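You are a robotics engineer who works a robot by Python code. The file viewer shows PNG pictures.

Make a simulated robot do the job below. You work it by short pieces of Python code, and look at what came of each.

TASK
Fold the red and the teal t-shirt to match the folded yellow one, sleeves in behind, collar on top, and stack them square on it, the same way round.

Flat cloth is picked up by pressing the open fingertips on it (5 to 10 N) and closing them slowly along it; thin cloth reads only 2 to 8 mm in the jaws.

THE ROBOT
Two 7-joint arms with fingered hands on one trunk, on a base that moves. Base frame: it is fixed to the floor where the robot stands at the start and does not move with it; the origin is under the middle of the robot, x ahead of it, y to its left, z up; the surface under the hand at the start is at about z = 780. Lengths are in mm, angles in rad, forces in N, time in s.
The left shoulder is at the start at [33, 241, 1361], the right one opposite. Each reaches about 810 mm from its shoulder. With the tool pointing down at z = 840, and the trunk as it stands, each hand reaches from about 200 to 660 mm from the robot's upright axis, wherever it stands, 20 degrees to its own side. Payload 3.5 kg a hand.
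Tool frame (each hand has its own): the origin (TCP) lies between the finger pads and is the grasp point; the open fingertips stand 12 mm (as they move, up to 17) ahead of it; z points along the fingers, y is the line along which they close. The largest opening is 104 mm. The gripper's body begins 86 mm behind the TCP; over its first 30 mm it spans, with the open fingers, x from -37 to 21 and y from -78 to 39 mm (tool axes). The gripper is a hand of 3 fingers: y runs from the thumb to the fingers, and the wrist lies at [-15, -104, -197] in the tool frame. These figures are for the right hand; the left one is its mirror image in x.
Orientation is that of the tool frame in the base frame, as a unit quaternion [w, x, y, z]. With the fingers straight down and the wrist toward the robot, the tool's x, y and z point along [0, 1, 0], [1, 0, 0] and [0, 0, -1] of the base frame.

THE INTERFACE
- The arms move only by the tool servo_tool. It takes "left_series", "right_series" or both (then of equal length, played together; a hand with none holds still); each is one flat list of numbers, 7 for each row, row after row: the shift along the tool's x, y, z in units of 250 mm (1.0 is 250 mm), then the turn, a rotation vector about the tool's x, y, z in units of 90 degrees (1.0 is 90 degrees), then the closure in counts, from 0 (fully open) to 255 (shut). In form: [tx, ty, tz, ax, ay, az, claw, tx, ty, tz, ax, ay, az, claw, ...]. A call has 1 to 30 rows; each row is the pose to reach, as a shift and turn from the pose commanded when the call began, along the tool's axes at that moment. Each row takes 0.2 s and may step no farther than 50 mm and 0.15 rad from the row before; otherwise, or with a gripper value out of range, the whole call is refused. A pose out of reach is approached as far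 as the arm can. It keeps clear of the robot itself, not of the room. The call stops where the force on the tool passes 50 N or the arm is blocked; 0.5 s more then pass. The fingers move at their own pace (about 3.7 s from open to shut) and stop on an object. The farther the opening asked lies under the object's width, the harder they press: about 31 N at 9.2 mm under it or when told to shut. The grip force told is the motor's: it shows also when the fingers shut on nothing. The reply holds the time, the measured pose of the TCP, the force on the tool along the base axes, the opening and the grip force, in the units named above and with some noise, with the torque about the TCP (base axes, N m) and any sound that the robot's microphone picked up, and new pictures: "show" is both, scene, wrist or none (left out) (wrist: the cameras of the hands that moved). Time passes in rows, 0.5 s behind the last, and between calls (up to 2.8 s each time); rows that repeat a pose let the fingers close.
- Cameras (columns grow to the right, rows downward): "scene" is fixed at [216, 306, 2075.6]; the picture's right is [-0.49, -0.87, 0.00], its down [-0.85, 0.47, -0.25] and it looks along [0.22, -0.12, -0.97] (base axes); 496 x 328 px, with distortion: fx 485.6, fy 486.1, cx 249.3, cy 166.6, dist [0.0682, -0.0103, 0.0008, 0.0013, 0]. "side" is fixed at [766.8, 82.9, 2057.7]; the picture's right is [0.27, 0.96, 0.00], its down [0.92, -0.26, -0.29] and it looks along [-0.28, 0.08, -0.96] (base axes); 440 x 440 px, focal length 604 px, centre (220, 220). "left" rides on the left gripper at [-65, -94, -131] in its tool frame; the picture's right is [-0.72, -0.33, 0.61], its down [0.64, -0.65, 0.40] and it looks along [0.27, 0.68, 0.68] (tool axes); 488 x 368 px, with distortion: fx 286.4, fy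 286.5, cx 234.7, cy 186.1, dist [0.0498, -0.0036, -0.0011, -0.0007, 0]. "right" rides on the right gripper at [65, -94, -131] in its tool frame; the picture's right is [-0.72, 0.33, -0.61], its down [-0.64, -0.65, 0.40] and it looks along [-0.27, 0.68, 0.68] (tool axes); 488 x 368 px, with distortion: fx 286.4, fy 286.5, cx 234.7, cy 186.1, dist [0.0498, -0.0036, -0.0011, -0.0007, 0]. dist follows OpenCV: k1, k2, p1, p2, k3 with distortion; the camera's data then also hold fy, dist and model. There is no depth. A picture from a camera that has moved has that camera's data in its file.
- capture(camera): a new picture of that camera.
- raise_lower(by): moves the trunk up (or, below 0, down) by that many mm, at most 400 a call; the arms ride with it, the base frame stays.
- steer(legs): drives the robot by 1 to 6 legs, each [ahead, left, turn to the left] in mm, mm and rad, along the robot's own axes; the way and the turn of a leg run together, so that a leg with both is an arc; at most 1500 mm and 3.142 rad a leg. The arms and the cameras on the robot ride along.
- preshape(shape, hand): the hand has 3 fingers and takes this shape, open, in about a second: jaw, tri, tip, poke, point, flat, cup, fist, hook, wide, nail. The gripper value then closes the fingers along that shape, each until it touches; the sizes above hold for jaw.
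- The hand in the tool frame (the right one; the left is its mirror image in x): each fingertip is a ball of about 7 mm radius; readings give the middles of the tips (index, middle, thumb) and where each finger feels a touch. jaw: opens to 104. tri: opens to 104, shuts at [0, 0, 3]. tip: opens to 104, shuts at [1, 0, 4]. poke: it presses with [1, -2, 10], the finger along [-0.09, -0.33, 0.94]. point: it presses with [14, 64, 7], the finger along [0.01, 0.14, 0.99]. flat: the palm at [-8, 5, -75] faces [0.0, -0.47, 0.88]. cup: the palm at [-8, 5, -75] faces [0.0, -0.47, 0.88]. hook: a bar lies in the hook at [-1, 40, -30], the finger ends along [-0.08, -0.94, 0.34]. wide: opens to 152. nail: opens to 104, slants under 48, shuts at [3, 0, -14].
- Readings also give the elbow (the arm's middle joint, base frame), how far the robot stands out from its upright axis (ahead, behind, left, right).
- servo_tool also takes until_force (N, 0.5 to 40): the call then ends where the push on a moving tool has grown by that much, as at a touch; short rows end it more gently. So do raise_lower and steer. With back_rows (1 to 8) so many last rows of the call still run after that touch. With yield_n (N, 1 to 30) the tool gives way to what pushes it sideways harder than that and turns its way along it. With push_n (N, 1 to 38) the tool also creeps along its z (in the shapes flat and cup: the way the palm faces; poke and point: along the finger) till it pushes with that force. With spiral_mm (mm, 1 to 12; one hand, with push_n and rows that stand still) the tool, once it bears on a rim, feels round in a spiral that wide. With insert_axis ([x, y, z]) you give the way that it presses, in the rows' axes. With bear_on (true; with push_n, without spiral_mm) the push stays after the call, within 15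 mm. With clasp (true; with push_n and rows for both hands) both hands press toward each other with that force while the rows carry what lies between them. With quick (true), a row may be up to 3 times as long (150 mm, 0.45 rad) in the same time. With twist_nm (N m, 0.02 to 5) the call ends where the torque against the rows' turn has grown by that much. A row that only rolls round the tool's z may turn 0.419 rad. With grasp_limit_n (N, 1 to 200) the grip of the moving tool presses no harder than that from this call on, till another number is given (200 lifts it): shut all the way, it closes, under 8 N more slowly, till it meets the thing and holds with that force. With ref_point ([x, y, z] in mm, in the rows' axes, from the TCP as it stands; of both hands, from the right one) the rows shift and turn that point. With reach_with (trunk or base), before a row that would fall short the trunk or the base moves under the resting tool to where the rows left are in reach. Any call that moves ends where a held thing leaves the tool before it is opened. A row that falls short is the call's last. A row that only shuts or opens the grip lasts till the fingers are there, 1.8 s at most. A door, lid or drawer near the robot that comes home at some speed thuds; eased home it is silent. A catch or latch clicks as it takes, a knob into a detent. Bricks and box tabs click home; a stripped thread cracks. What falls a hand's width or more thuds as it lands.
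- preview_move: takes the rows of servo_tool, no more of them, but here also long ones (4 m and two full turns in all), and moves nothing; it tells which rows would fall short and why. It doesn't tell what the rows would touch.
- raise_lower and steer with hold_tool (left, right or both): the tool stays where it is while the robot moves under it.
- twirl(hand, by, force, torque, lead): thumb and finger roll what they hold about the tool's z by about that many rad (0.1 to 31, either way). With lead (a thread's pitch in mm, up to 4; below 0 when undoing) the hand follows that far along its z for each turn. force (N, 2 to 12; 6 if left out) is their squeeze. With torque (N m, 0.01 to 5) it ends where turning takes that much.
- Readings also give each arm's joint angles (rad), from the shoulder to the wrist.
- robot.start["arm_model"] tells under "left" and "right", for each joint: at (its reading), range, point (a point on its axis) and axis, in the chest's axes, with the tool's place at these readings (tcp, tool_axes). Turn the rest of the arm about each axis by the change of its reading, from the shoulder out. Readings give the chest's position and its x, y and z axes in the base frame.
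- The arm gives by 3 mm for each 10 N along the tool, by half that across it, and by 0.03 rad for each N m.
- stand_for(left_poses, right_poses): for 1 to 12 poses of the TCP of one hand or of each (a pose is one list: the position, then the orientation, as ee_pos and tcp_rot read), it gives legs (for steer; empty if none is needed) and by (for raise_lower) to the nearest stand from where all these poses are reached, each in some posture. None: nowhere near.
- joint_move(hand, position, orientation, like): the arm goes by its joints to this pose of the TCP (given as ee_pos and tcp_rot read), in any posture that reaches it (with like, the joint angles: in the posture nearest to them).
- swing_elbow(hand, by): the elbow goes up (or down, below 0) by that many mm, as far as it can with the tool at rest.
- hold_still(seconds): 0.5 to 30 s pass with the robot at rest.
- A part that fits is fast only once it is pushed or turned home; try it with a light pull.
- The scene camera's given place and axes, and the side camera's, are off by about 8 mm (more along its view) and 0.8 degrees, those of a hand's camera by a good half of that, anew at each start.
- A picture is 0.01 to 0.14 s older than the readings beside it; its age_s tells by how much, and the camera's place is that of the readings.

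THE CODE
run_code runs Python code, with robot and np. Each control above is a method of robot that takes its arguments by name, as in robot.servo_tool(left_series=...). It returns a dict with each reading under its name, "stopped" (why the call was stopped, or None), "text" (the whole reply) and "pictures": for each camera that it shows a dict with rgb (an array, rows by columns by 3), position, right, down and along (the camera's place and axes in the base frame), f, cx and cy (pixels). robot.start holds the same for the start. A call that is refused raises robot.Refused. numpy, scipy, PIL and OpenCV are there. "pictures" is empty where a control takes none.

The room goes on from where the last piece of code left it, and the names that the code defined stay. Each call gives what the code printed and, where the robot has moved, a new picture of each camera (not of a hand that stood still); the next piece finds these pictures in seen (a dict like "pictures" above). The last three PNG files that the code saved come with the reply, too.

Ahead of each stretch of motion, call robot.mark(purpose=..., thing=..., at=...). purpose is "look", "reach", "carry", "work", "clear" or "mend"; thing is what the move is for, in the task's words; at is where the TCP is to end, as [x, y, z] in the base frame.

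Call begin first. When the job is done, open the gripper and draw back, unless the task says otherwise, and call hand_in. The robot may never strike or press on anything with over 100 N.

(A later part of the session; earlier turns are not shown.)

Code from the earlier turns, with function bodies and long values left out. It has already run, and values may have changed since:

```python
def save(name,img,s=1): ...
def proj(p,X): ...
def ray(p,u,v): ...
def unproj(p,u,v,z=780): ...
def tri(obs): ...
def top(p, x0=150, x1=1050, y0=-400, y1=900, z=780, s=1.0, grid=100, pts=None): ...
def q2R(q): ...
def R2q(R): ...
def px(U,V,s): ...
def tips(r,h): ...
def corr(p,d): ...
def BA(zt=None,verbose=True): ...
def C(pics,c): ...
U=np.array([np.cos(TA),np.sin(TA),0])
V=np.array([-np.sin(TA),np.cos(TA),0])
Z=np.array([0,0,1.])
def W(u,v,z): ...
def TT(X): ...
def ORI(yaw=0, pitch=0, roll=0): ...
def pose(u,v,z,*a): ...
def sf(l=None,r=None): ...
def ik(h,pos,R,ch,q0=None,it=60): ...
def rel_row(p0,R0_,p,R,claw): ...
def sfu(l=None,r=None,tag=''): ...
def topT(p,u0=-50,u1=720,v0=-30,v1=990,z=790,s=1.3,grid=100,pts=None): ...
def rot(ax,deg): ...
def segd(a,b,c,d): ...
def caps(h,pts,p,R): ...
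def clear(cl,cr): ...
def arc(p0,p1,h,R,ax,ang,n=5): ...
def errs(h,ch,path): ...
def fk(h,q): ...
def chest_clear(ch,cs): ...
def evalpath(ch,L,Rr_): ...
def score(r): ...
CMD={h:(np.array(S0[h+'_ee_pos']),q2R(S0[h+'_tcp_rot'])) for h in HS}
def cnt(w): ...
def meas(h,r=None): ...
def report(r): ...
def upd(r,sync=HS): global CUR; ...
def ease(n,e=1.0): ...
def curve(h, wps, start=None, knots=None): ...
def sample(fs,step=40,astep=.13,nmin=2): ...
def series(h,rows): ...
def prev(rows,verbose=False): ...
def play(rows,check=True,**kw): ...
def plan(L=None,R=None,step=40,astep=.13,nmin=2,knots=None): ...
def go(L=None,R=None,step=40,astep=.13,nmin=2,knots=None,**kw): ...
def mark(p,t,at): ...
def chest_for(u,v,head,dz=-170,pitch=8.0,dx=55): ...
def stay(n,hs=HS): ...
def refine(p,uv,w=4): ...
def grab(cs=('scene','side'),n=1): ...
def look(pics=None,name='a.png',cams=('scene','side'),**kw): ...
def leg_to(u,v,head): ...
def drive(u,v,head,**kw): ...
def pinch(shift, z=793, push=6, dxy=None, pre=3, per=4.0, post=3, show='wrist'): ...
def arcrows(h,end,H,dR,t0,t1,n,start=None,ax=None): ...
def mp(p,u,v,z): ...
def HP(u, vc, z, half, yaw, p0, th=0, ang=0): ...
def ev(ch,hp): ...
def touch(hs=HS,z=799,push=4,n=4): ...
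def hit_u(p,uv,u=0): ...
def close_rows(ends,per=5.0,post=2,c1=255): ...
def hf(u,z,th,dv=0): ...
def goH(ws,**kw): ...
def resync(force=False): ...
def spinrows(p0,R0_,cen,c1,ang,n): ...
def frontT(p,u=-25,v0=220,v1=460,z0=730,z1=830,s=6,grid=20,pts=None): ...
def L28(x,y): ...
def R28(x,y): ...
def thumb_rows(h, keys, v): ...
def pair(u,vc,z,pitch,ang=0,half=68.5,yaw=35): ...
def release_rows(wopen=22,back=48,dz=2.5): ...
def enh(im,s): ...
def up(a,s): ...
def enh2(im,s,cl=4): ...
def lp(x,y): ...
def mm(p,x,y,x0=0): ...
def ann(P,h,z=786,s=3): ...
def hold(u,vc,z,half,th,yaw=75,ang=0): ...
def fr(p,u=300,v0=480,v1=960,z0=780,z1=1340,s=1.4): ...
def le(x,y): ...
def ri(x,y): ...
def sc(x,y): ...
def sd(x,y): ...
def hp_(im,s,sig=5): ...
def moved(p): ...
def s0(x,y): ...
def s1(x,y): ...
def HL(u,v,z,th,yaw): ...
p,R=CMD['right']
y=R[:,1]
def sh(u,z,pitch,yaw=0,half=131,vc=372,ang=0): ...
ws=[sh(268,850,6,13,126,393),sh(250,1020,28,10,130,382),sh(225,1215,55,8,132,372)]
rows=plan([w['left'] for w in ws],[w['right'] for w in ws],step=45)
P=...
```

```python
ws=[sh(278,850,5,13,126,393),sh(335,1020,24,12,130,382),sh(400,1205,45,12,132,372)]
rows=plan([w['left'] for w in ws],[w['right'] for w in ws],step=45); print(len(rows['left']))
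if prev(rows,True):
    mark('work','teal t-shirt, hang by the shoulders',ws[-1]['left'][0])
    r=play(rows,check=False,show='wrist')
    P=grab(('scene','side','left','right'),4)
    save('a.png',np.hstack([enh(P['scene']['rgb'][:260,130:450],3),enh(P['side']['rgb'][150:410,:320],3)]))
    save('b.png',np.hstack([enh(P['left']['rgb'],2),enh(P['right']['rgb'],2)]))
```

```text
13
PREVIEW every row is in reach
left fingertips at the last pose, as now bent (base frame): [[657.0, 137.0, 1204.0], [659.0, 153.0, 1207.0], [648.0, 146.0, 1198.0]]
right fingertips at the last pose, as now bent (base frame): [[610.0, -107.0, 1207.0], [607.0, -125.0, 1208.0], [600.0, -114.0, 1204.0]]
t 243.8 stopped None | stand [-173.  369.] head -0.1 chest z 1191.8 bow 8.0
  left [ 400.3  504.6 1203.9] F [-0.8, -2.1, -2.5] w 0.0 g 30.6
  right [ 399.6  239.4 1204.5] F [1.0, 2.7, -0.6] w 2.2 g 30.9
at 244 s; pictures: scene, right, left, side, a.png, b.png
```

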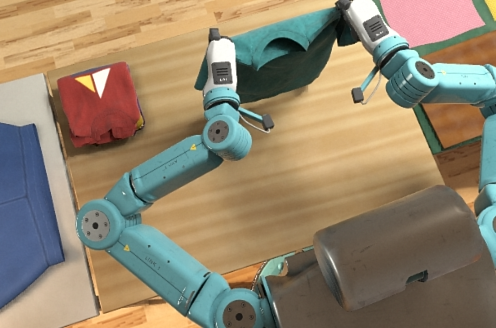

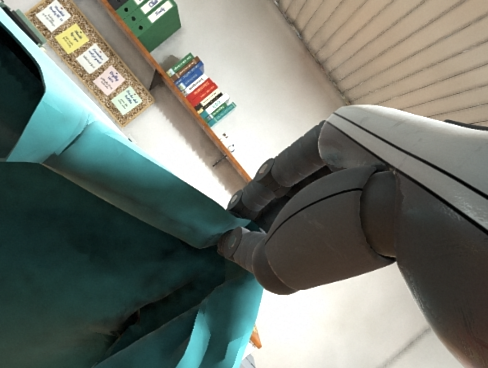

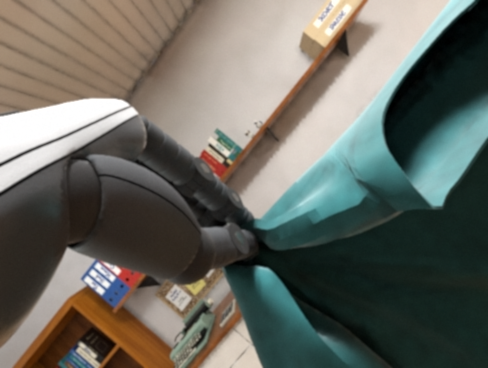

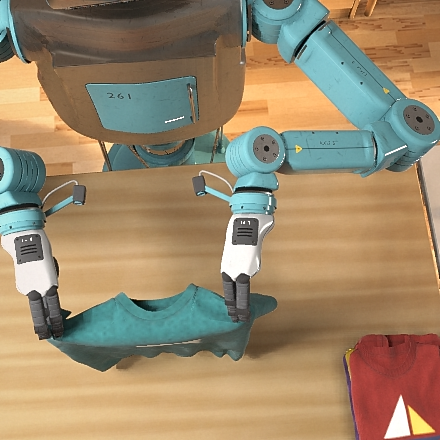

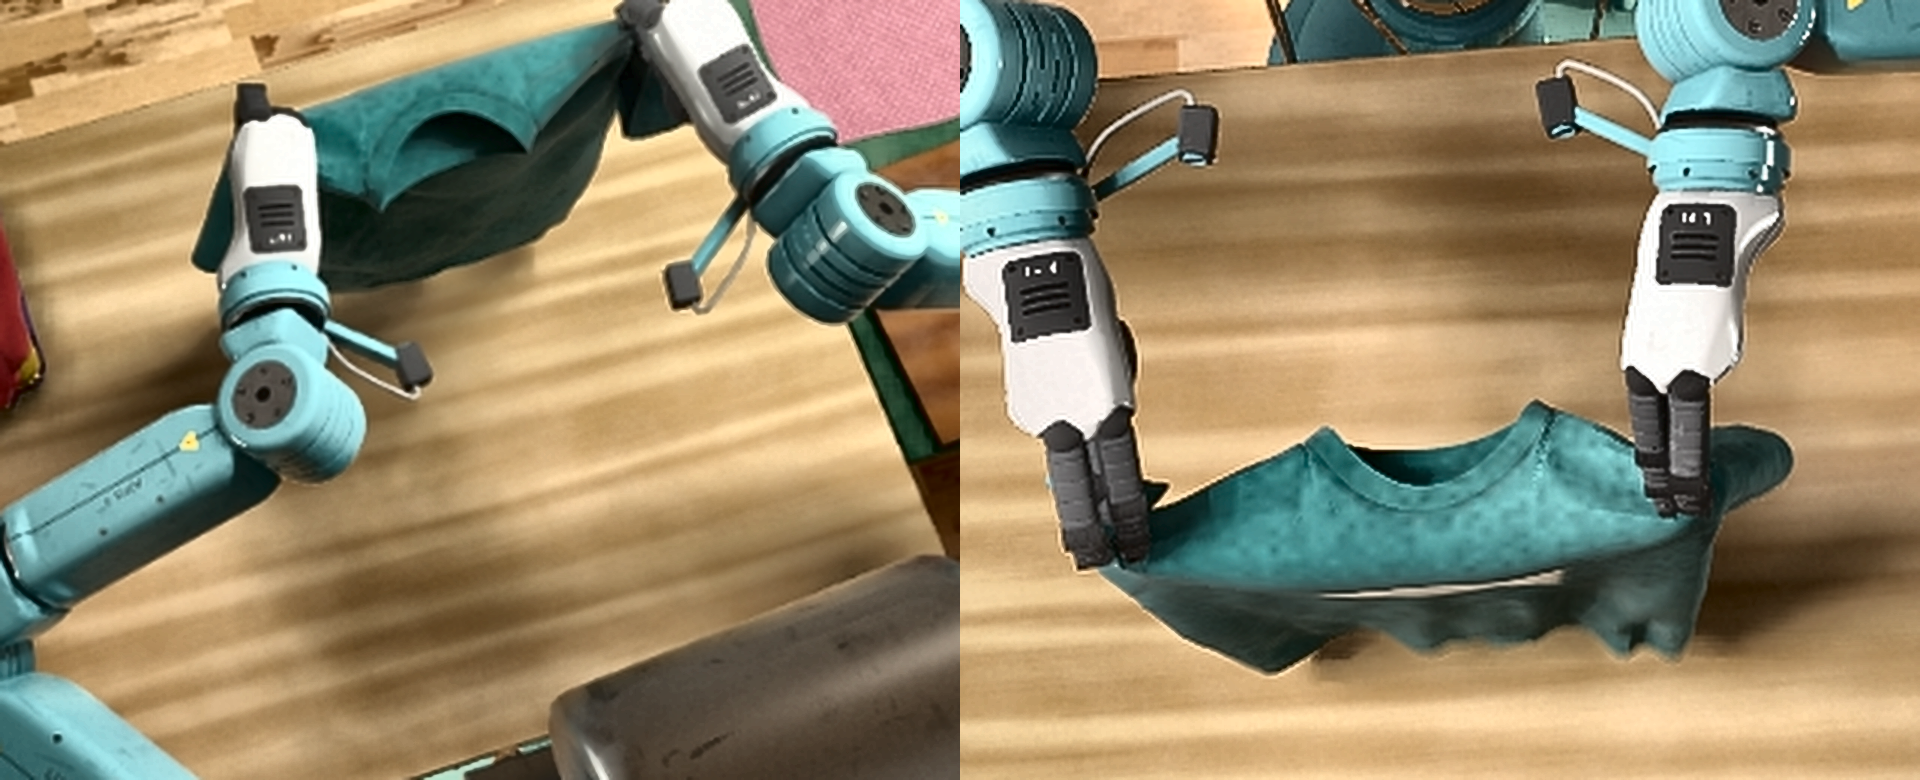

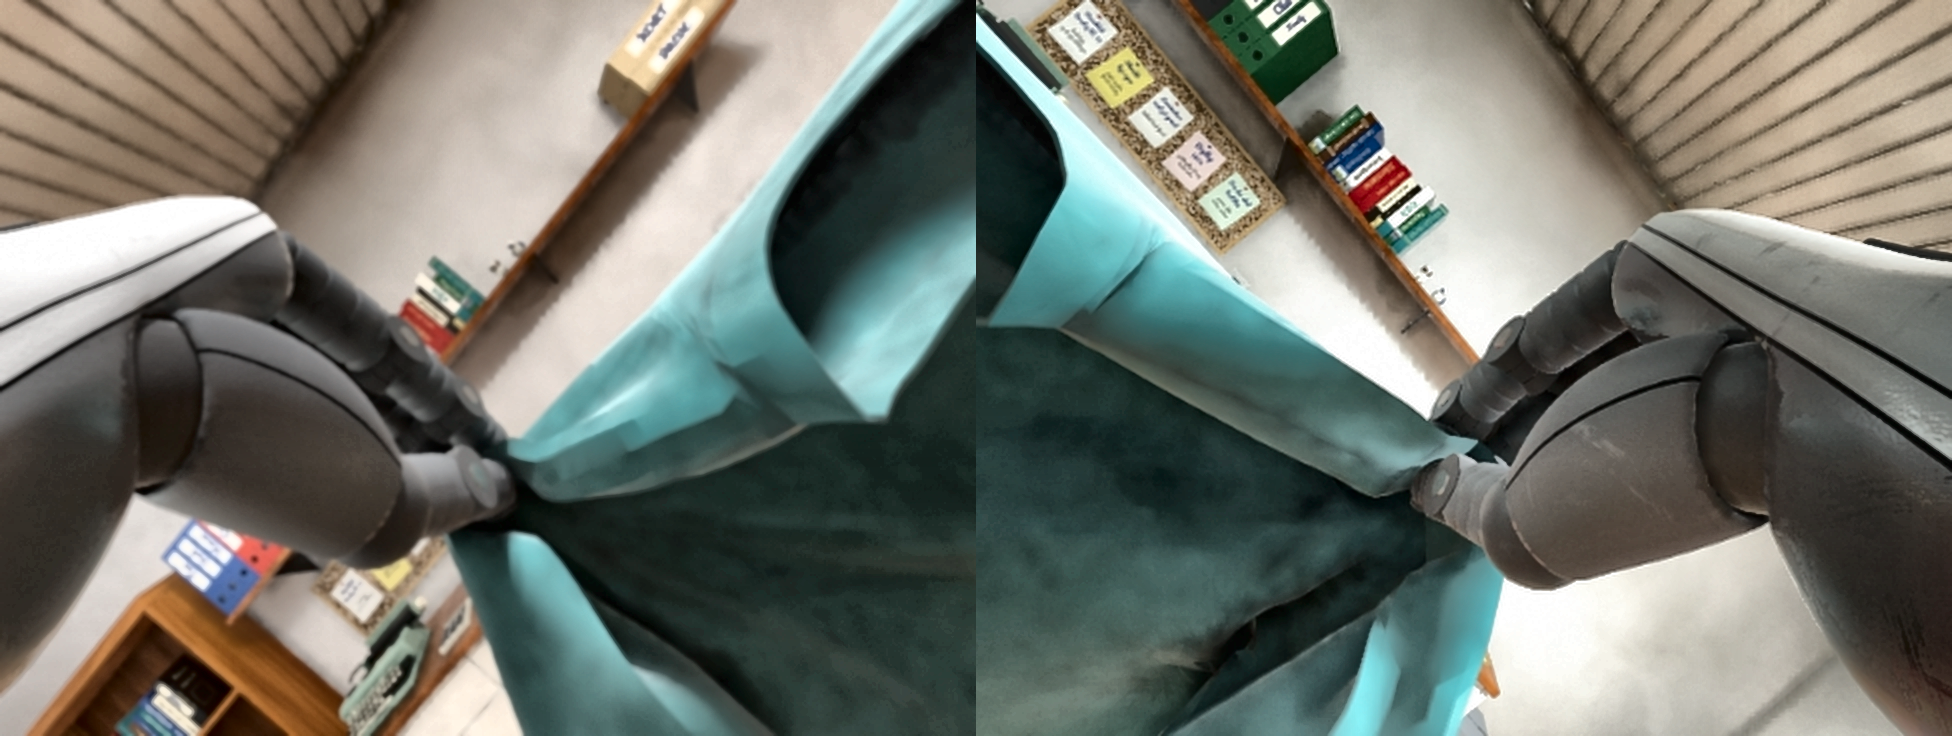

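```python
Sd=C(P,'side'); Sc=C(P,'scene')
for x,y in[(0,20),(100,12),(0,0),(220,0),(365,18),(440,0)]: print('side',x,y,TT(unproj(Sd,x,y,0)).round())
for x,y in[(496,328),(248,328),(0,328),(400,328)]: print('scene',x,y,TT(unproj(Sc,x,y,0)).round())
print(TT([0,0,0]))
save('a.png',np.hstack([enh(robot.start['pictures']['side']['rgb'],2),enh(P['side']['rgb'],2)]))
save('b.png',np.hstack([enh(robot.start['pictures'][c]['rgb'],2) for c in('left','right')]))
save('c.png',np.hstack([enh(P['scene']['rgb'][:130,180:380],5),enh(P['side']['rgb'][270:400,40:290],5)]))
```

```text
side 0 20 [-990. -282.    0.]
side 100 12 [-994.  113.    0.]
side 0 0 [-1083.  -284.     0.]
side 220 0 [-1009.   593.     0.]
side 365 18 [-878. 1158.    0.]
side 440 0 [-935. 1469.    0.]
scene 496 328 [-486. -315.    0.]
scene 248 328 [-201.  630.    0.]
scene 0 328 [ 104. 1571.    0.]
scene 400 328 [-380.   46.    0.]
[-212.94491883  240.44388439    0.        ]
at 244 s; pictures: a.png, b.png
```

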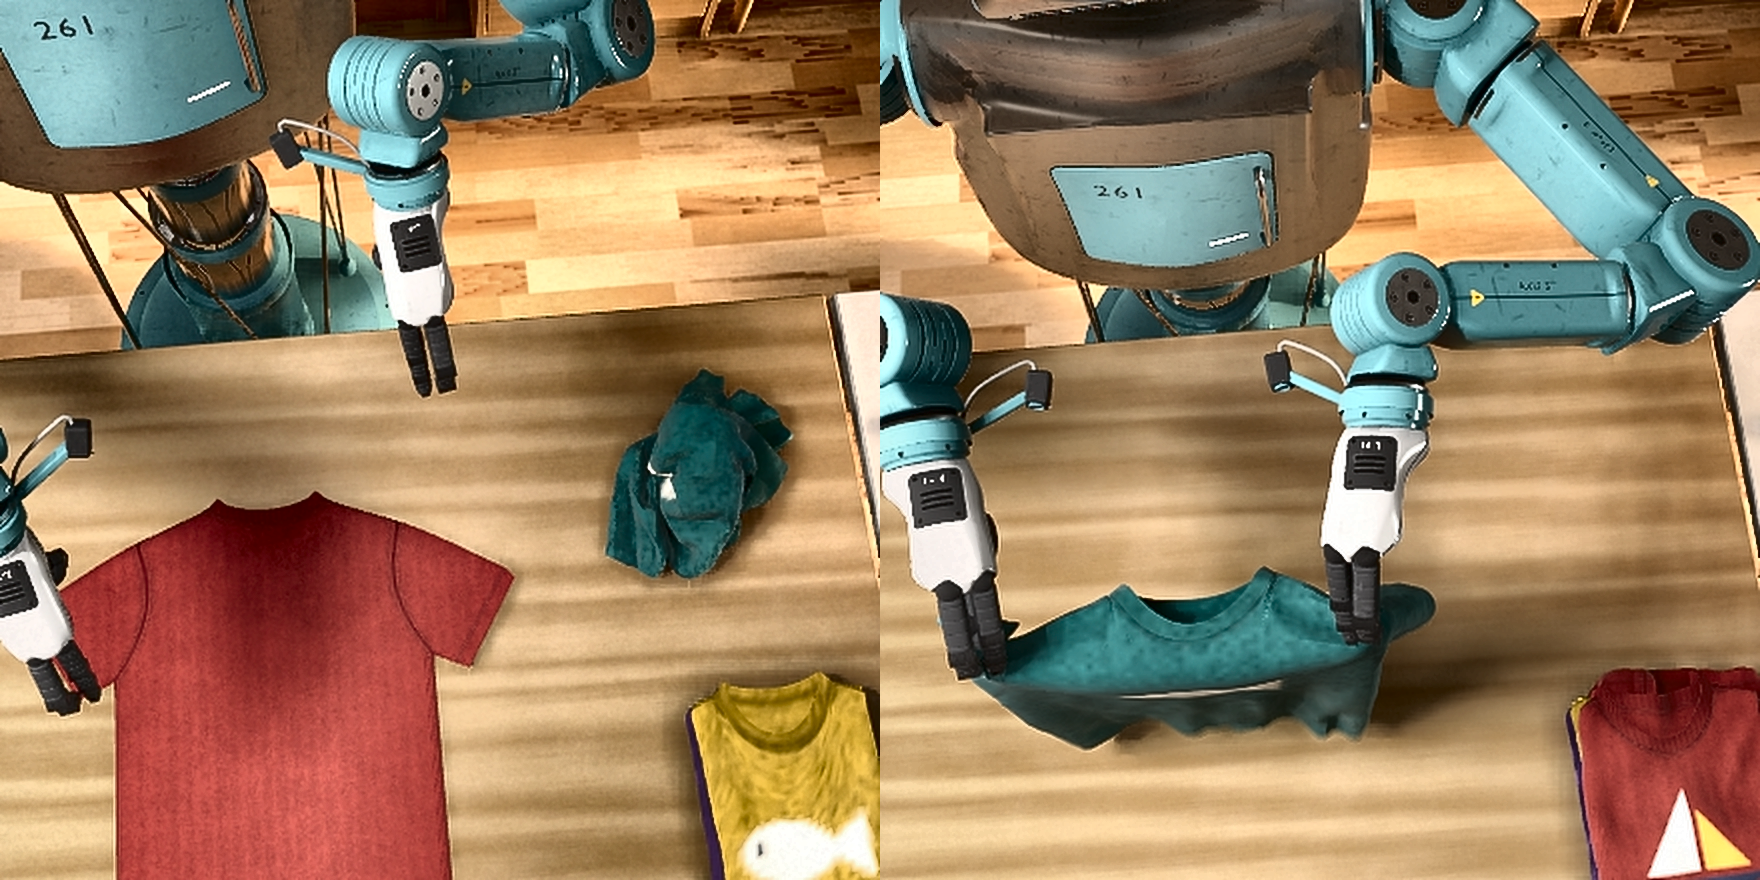

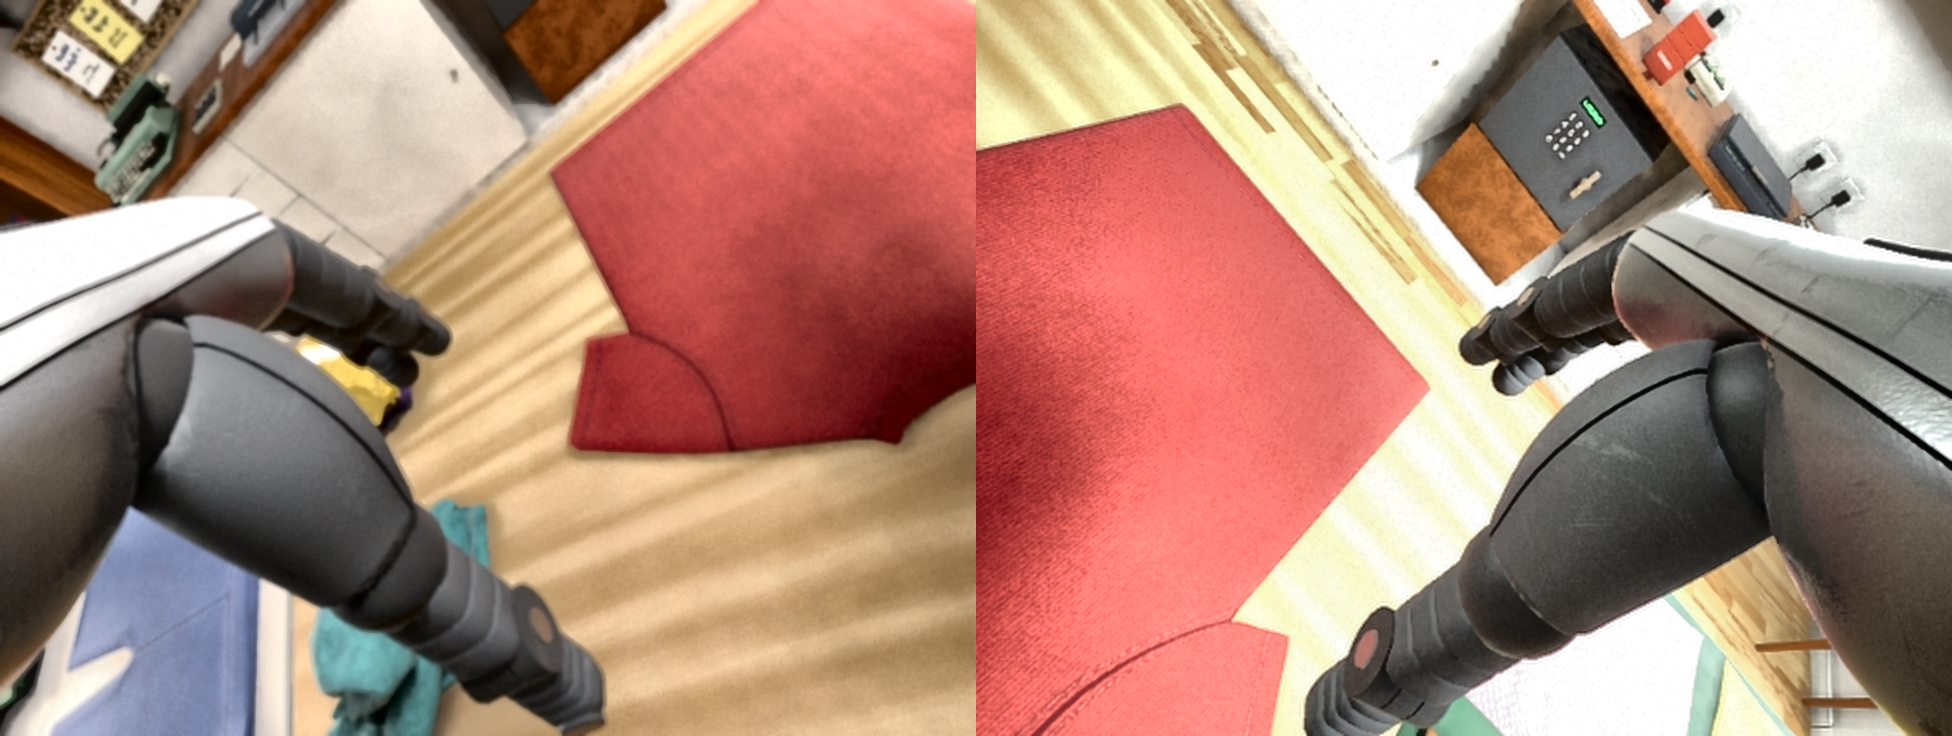

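```python
save('d.png',np.hstack([enh(P['scene']['rgb'][:130,180:380],4),enh(P['side']['rgb'][270:400,40:290],4)]))
ch=chest_for(-510,372,0)
for yaw in(12,22,30):
  for path in ([(63,1205,45),(0,1190,32),(-32,1140,22),(-38,1050,14),(-36,950,8),(-25,860,2),(-5,825,0)],):
    print(yaw,[ev(ch,[sh(u,z,p,yaw,132)]*3) for u,z,p in path])
ch=chest_for(-190,372,0)
for p in(0,-15,-30):
    print(p,[ev(ch,[sh(u,800,p,y,132)]*3) for u,y in[(340,12),(380,12),(380,-10),(420,0)]])
```

```text
12 [(0, 136, 115, 310, np.float64(0.29)), (0, 136, 98, 282, np.float64(0.09)), (0, 136, 85, 266, np.float64(0.02)), (0, 136, 71, 265, np.float64(0.05)), (0, 136, 90, 289, np.float64(0.21)), (0, 136, 112, 341, np.float64(0.42)), (0, 136, 124, 377, np.float64(0.58))]
22 [(0, 174, 126, 313, np.float64(0.31)), (0, 174, 111, 286, np.float64(0.19)), (0, 174, 87, 270, np.float64(0.08)), (0, 174, 84, 268, np.float64(0.13)), (0, 174, 102, 292, np.float64(0.22)), (0, 174, 125, 345, np.float64(0.44)), (0, 174, 137, 381, np.float64(0.6))]
30 [(0, 205, 137, 318, np.float64(0.33)), (0, 205, 112, 292, np.float64(0.22)), (0, 205, 85, 276, np.float64(0.12)), (0, 205, 88, 274, np.float64(0.15)), (0, 205, 113, 298, np.float64(0.24)), (0, 205, 137, 350, np.float64(0.46)), (0, 205, 148, 388, np.float64(0.63))]
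0 [(0, 136, 132, 411, np.float64(0.73)), (0, 136, 141, 446, np.float64(0.79)), (0, 63, 116, 448, np.float64(0.59)), (0, 94, 128, 480, np.float64(0.67))]
-15 [(0, 136, 142, 451, np.float64(0.55)), (0, 136, 139, 488, np.float64(0.61)), (0, 63, 120, 489, np.float64(0.45)), (0, 94, 127, 523, np.float64(0.57))]
-30 [(0, 136, 136, 502, np.float64(0.4)), (0, 136, 134, 540, np.float64(0.49)), (0, 63, 120, 540, np.float64(0.38)), (0, 94, 121, 575, np.float64(0.4))]
at 244 s; pictures: d.png
```

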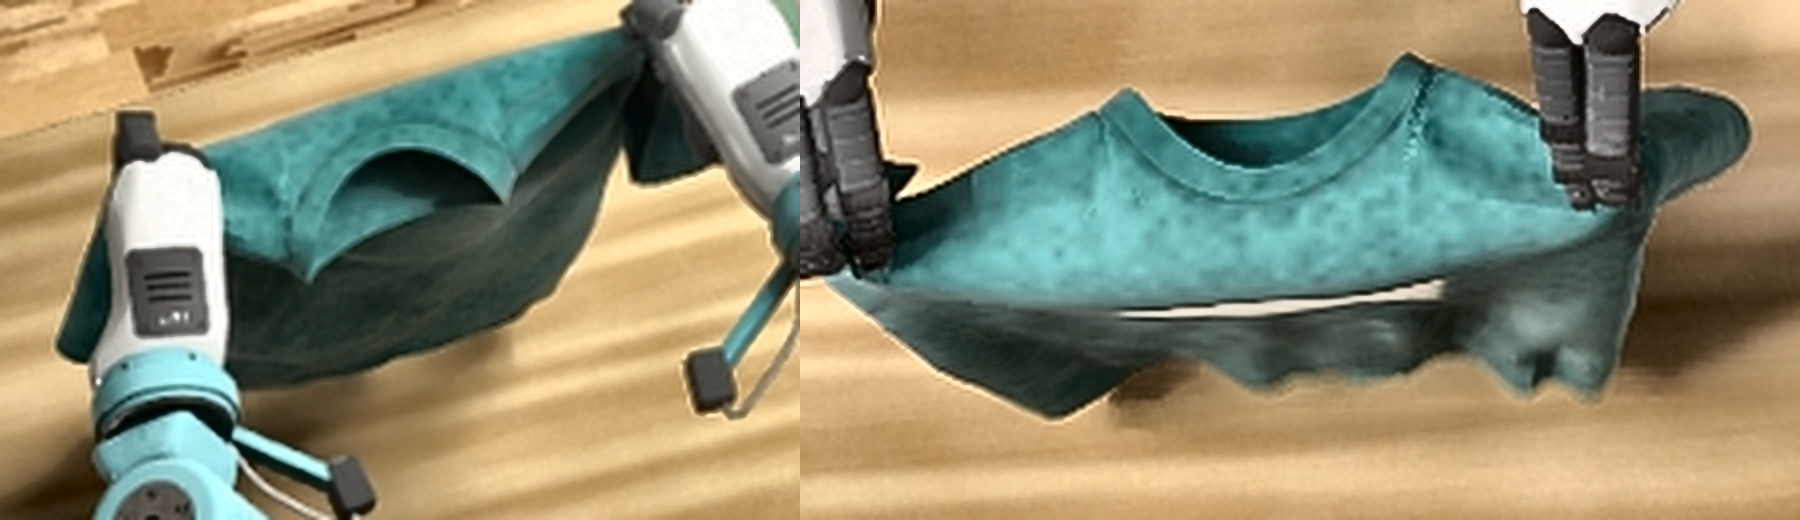

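```python
mark('carry','teal t-shirt to the table edge',W(-5,504,835))
r=drive(-525,372,0)
ws=[sh(u,z,p,y,131) for u,z,p,y in[(-8,1195,33,16),(-42,1140,23,20),(-50,1050,15,20),(-48,950,8,18),(-35,870,2,14),(-8,835,0,10)]]
rows=plan([w['left'] for w in ws],[w['right'] for w in ws],step=42); print(len(rows['left']))
if prev(rows,True):
    r=play(rows,check=False,show='wrist')
P=grab(('scene','side','left','right'),4)
save('a.png',np.hstack([enh(P['scene']['rgb'][128:,190:450],4),enh(P['side']['rgb'][40:240,30:290],4)]))
save('b.png',np.hstack([enh(P['left']['rgb'],2),enh(P['right']['rgb'],2)]))
```

```text
t 246.9 stopped None | stand [-525.  373.] head -0.1 chest z 1191.8 bow 8.0
  left [  50.9  509.7 1203.5] F [-0.5, -2.2, -2.8] w 0.0 g 30.6
  right [  51.   244.4 1204.1] F [0.9, 2.6, -0.6] w 2.2 g 30.9
14
PREVIEW every row is in reach
left fingertips at the last pose, as now bent (base frame): [[254.0, 211.0, 830.0], [257.0, 227.0, 833.0], [243.0, 221.0, 833.0]]
right fingertips at the last pose, as now bent (base frame): [[210.0, -32.0, 831.0], [206.0, -49.0, 833.0], [200.0, -38.0, 835.0]]
t 250.2 stopped None | stand [-525.  373.] head -0.1 chest z 1192.5 bow 8.0
  left [ -8.4 503.3 834.4] F [-0.5, -0.1, -0.4] w 0.0 g 31.1
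  right [ -8.6 240.5 834.7] F [-0.3, 0.5, -0.3] w 0.7 g 30.8
at 251 s; pictures: scene, right, left, side, b.png
```

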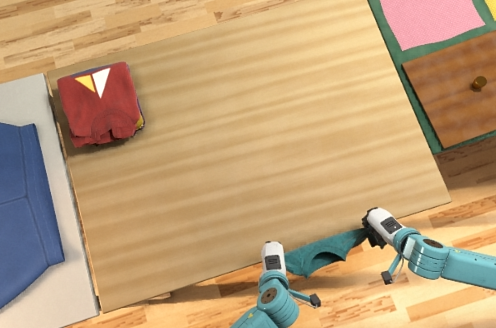

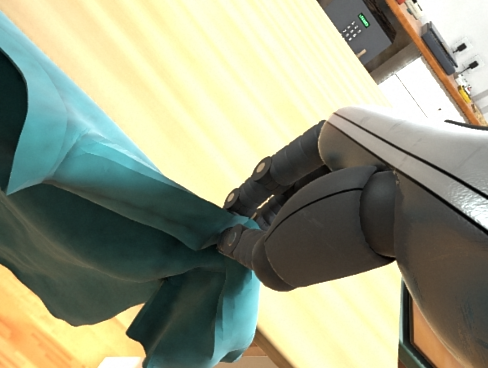

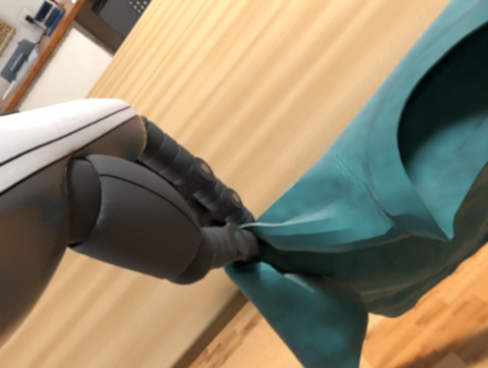

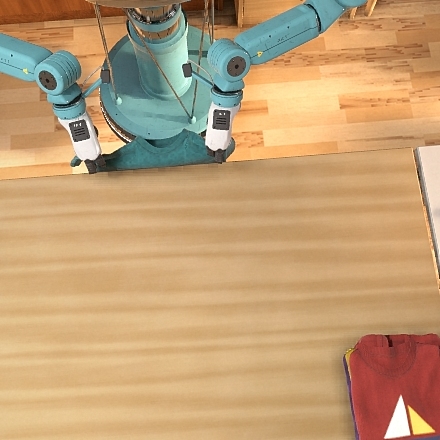

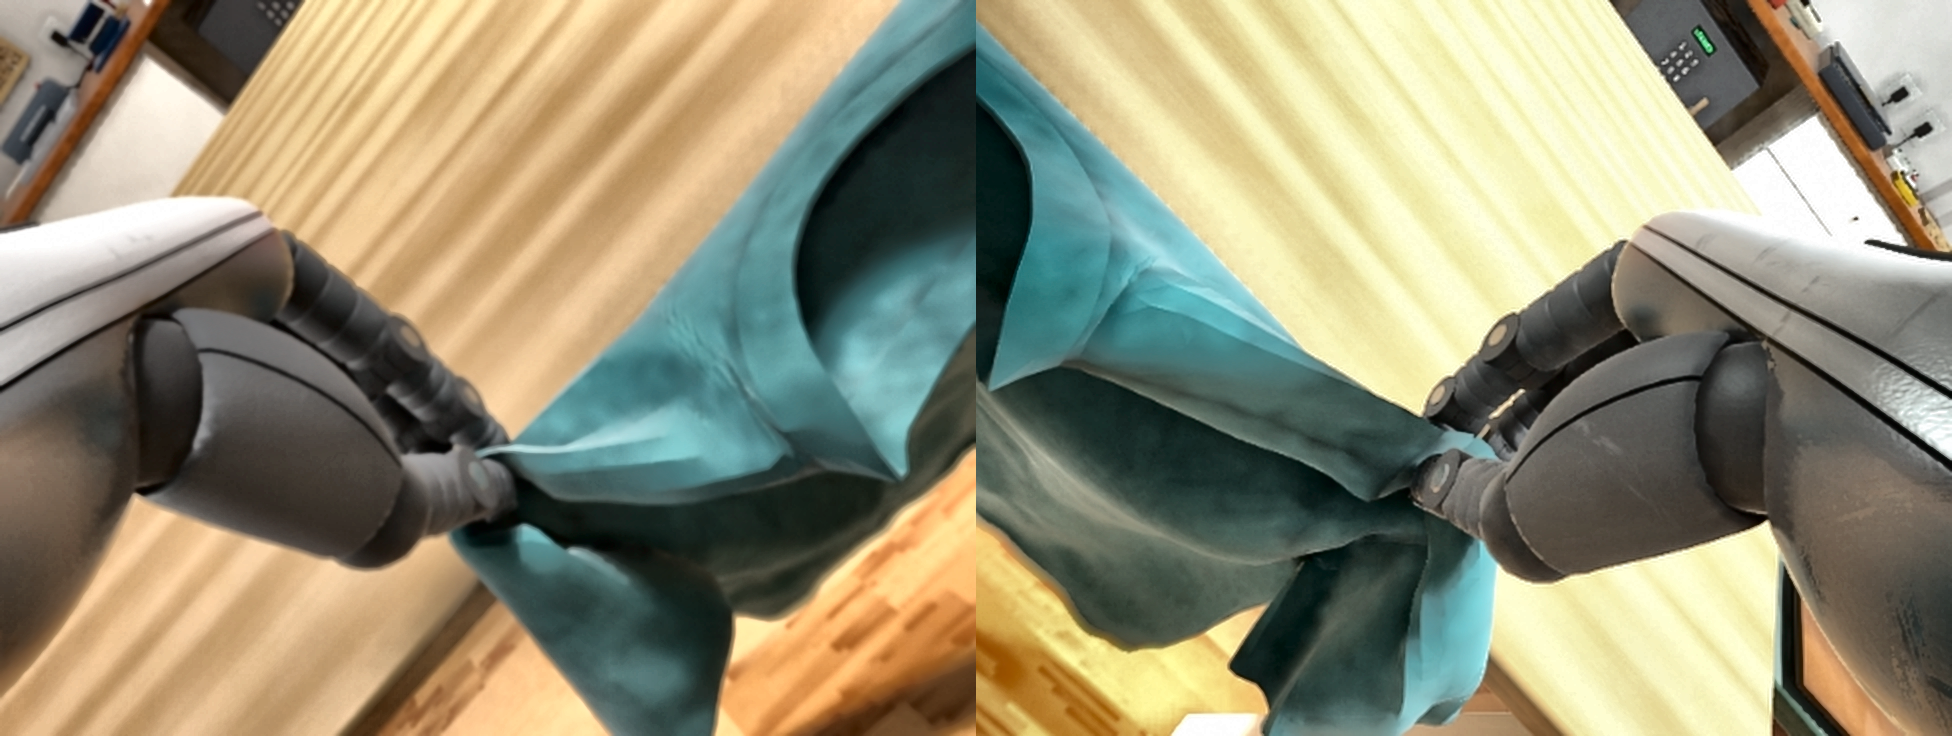

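```python
mark('work','teal t-shirt, draw it flat onto the table',W(315,503,835))
r=drive(-205,372,0)
P=look(grab(('scene','side','left','right'),4),u0=-100,u1=480,v0=80,v1=680,z=785,s=1.6,grid=50)
save('b.png',np.hstack([enh(P['left']['rgb'],2),enh(P['right']['rgb'],2)]))
```

```text
t 253.0 stopped None | stand [-203.  374.] head 0.2 chest z 1192.5 bow 8.0
  left [311.2 506.3 834.6] F [-0.6, -0.7, -1.2] w 0.0 g 31.0
  right [312.4 244.  835. ] F [-0.1, 0.4, -0.3] w 0.7 g 30.9
at 253 s; pictures: scene, right, left, side, a.png, b.png
```

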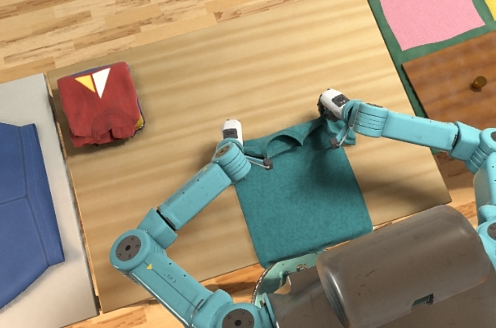

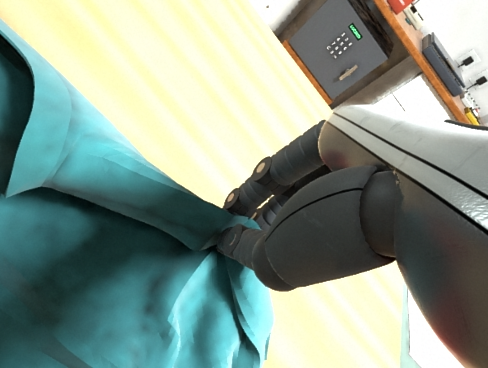

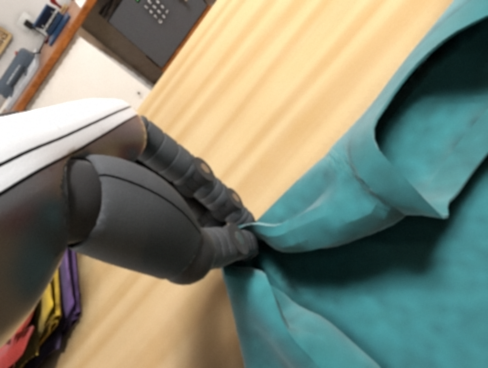

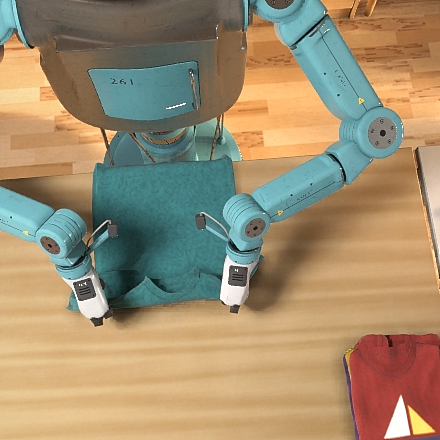

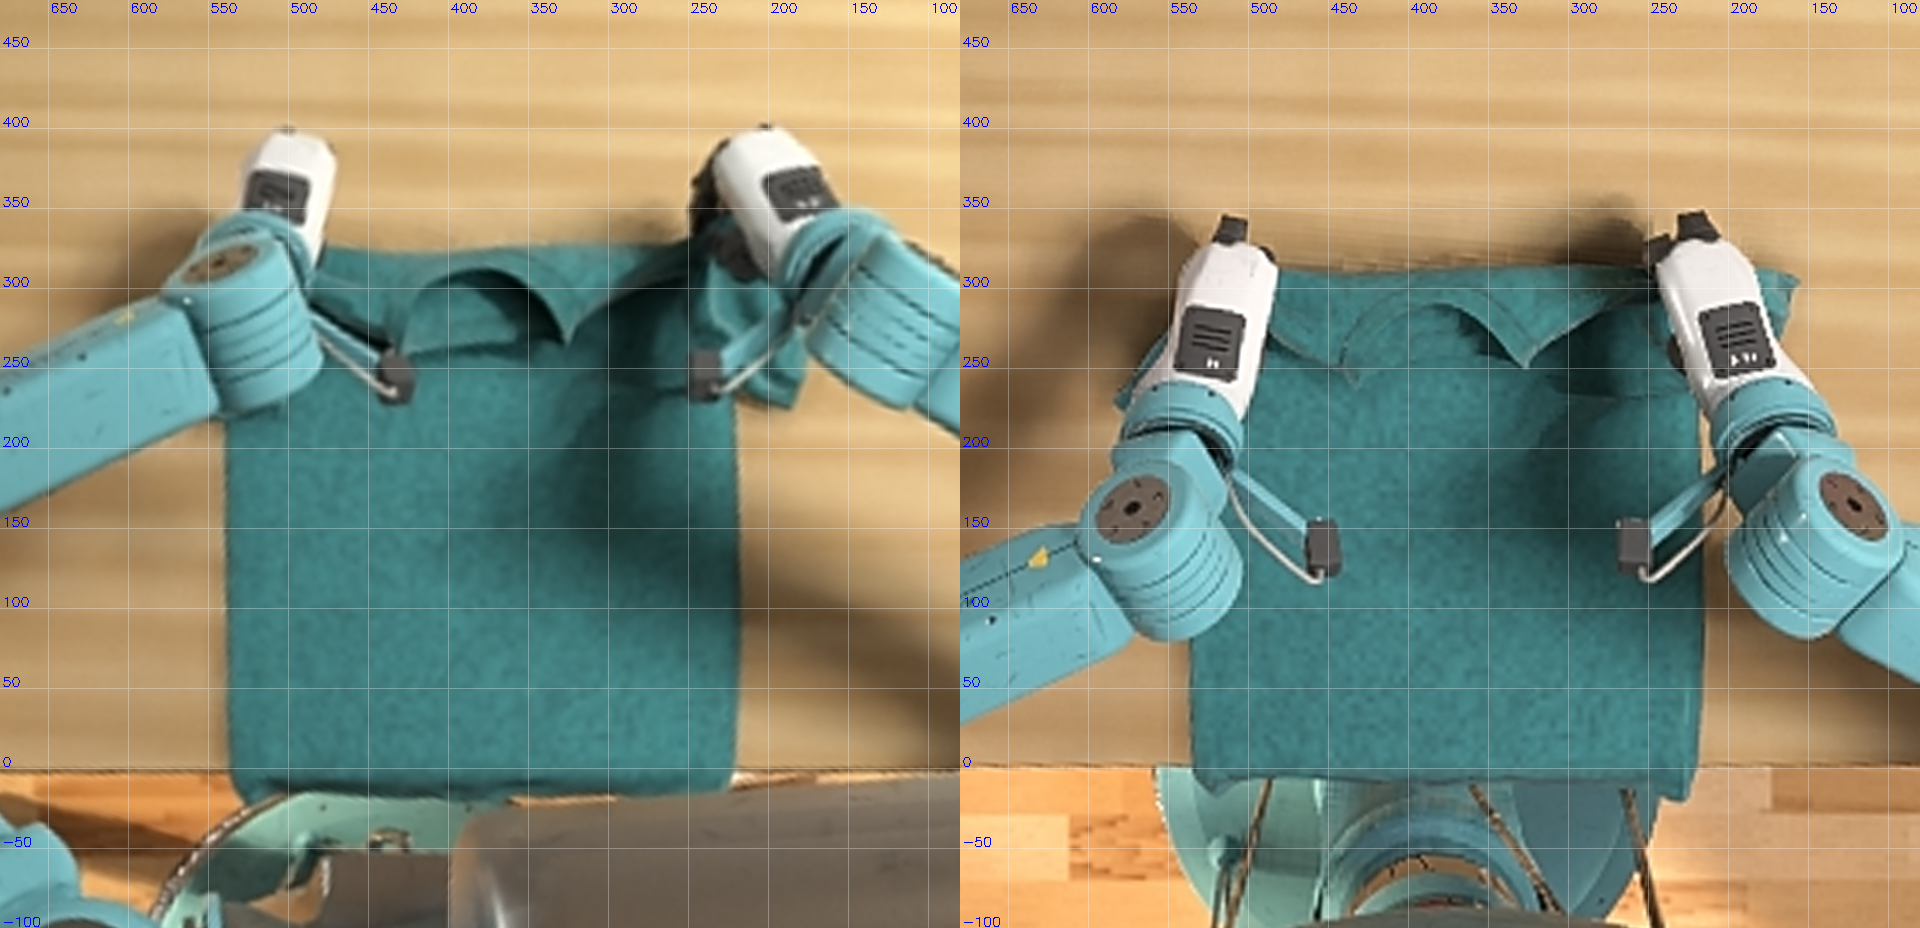

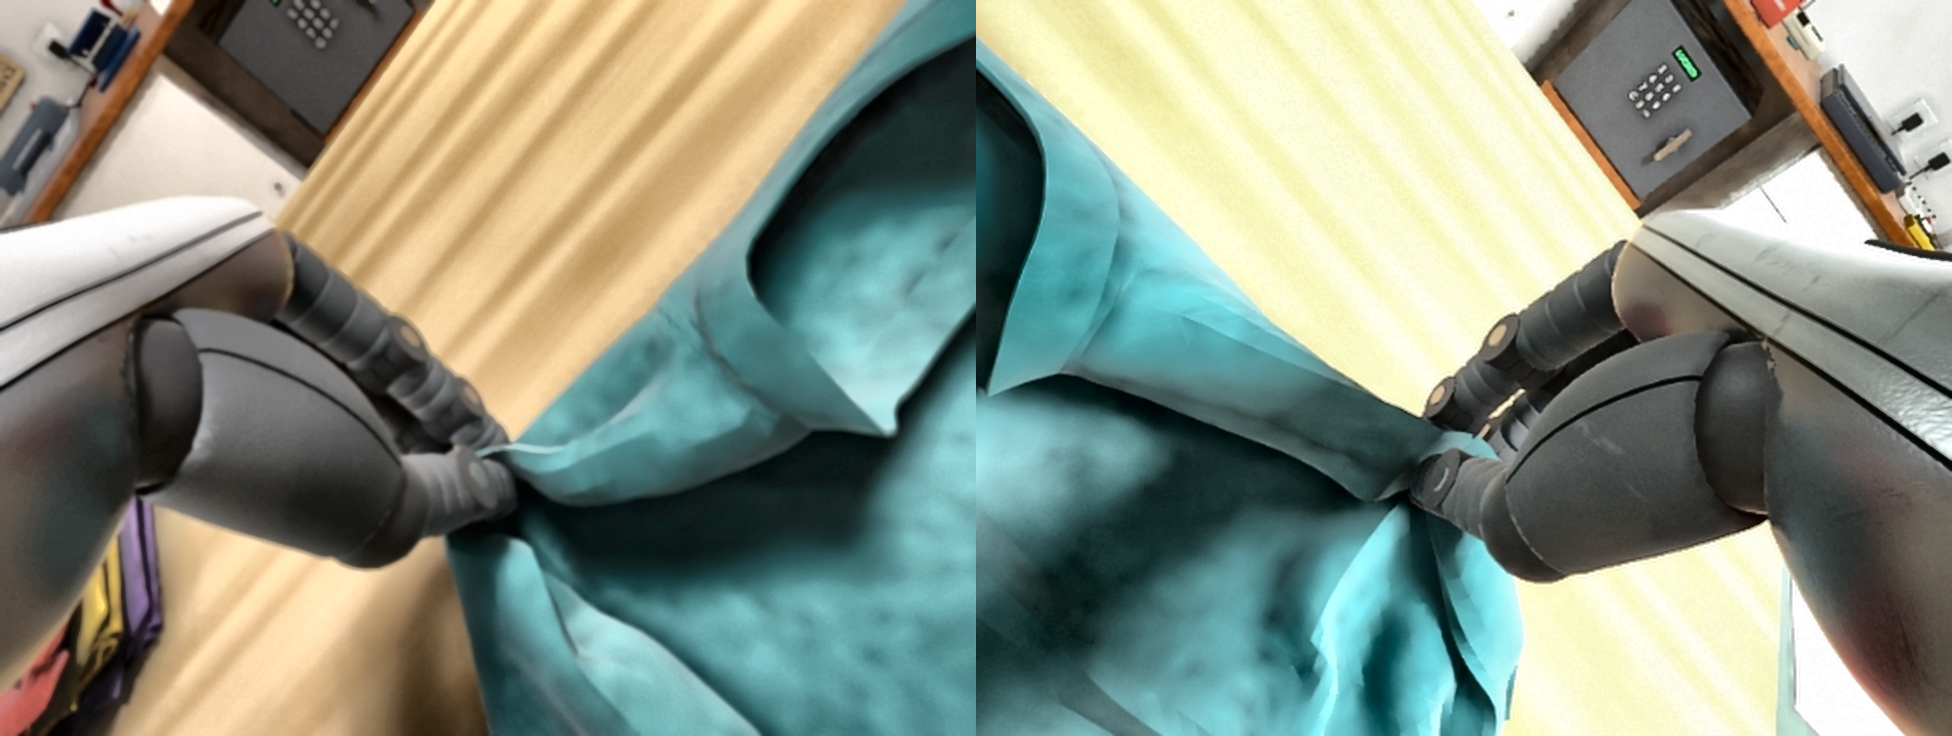

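```python
def sh2(u,z,pitch,roll,yaw,half=131,vc=376):
    c=W(u,vc,z)
    return {'left':(c+V*half,rot(V,-pitch)@rot(U,-roll)@ORI(-yaw,0)),'right':(c-V*half,rot(V,-pitch)@rot(U,roll)@ORI(yaw,0))}
ws=[sh2(315,838,-15,16,2,129),sh2(321,828,-38,24,-5,127),sh2(328,810,-48,22,-10,129)]
ch=chest_for(-203,374,0); print([ev(ch,[w]*3) for w in ws])
rows=plan([w['left'] for w in ws],[w['right'] for w in ws],step=30); print(len(rows['left']))
if prev(rows,True):
    mark('work','teal t-shirt, lay the shoulders down',ws[-1]['left'][0])
    r=play(rows,check=False,show='wrist')
    P=look(grab(('scene','side','left','right'),4),u0=-100,u1=480,v0=80,v1=680,z=785,s=1.6,grid=50)
    save('b.png',np.hstack([enh(P['left']['rgb'],2),enh(P['right']['rgb'],2)]))
```

```text
[(0, 172, 142, 419, np.float64(0.5)), (0, 187, 132, 501, np.float64(0.27)), (0, 167, 129, 553, np.float64(0.25))]
12
PREVIEW every row is in reach
left fingertips at the last pose, as now bent (base frame): [[583.0, 152.0, 802.0], [580.0, 168.0, 804.0], [575.0, 158.0, 814.0]]
right fingertips at the last pose, as now bent (base frame): [[540.0, -88.0, 802.0], [528.0, -103.0, 802.0], [534.0, -93.0, 809.0]]
t 259.0 stopped None | stand [-203.  374.] head 0.2 chest z 1192.5 bow 8.0
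  left [328.  505.  810.9] F [0.6, 2.3, 1.4] w 0.0 g 31.2
  right [328.2 247.3 810.2] F [-2.8, -6.2, -1.0] w 0.7 g 31.0
at 259 s; pictures: scene, right, left, side, a.png, b.png
```

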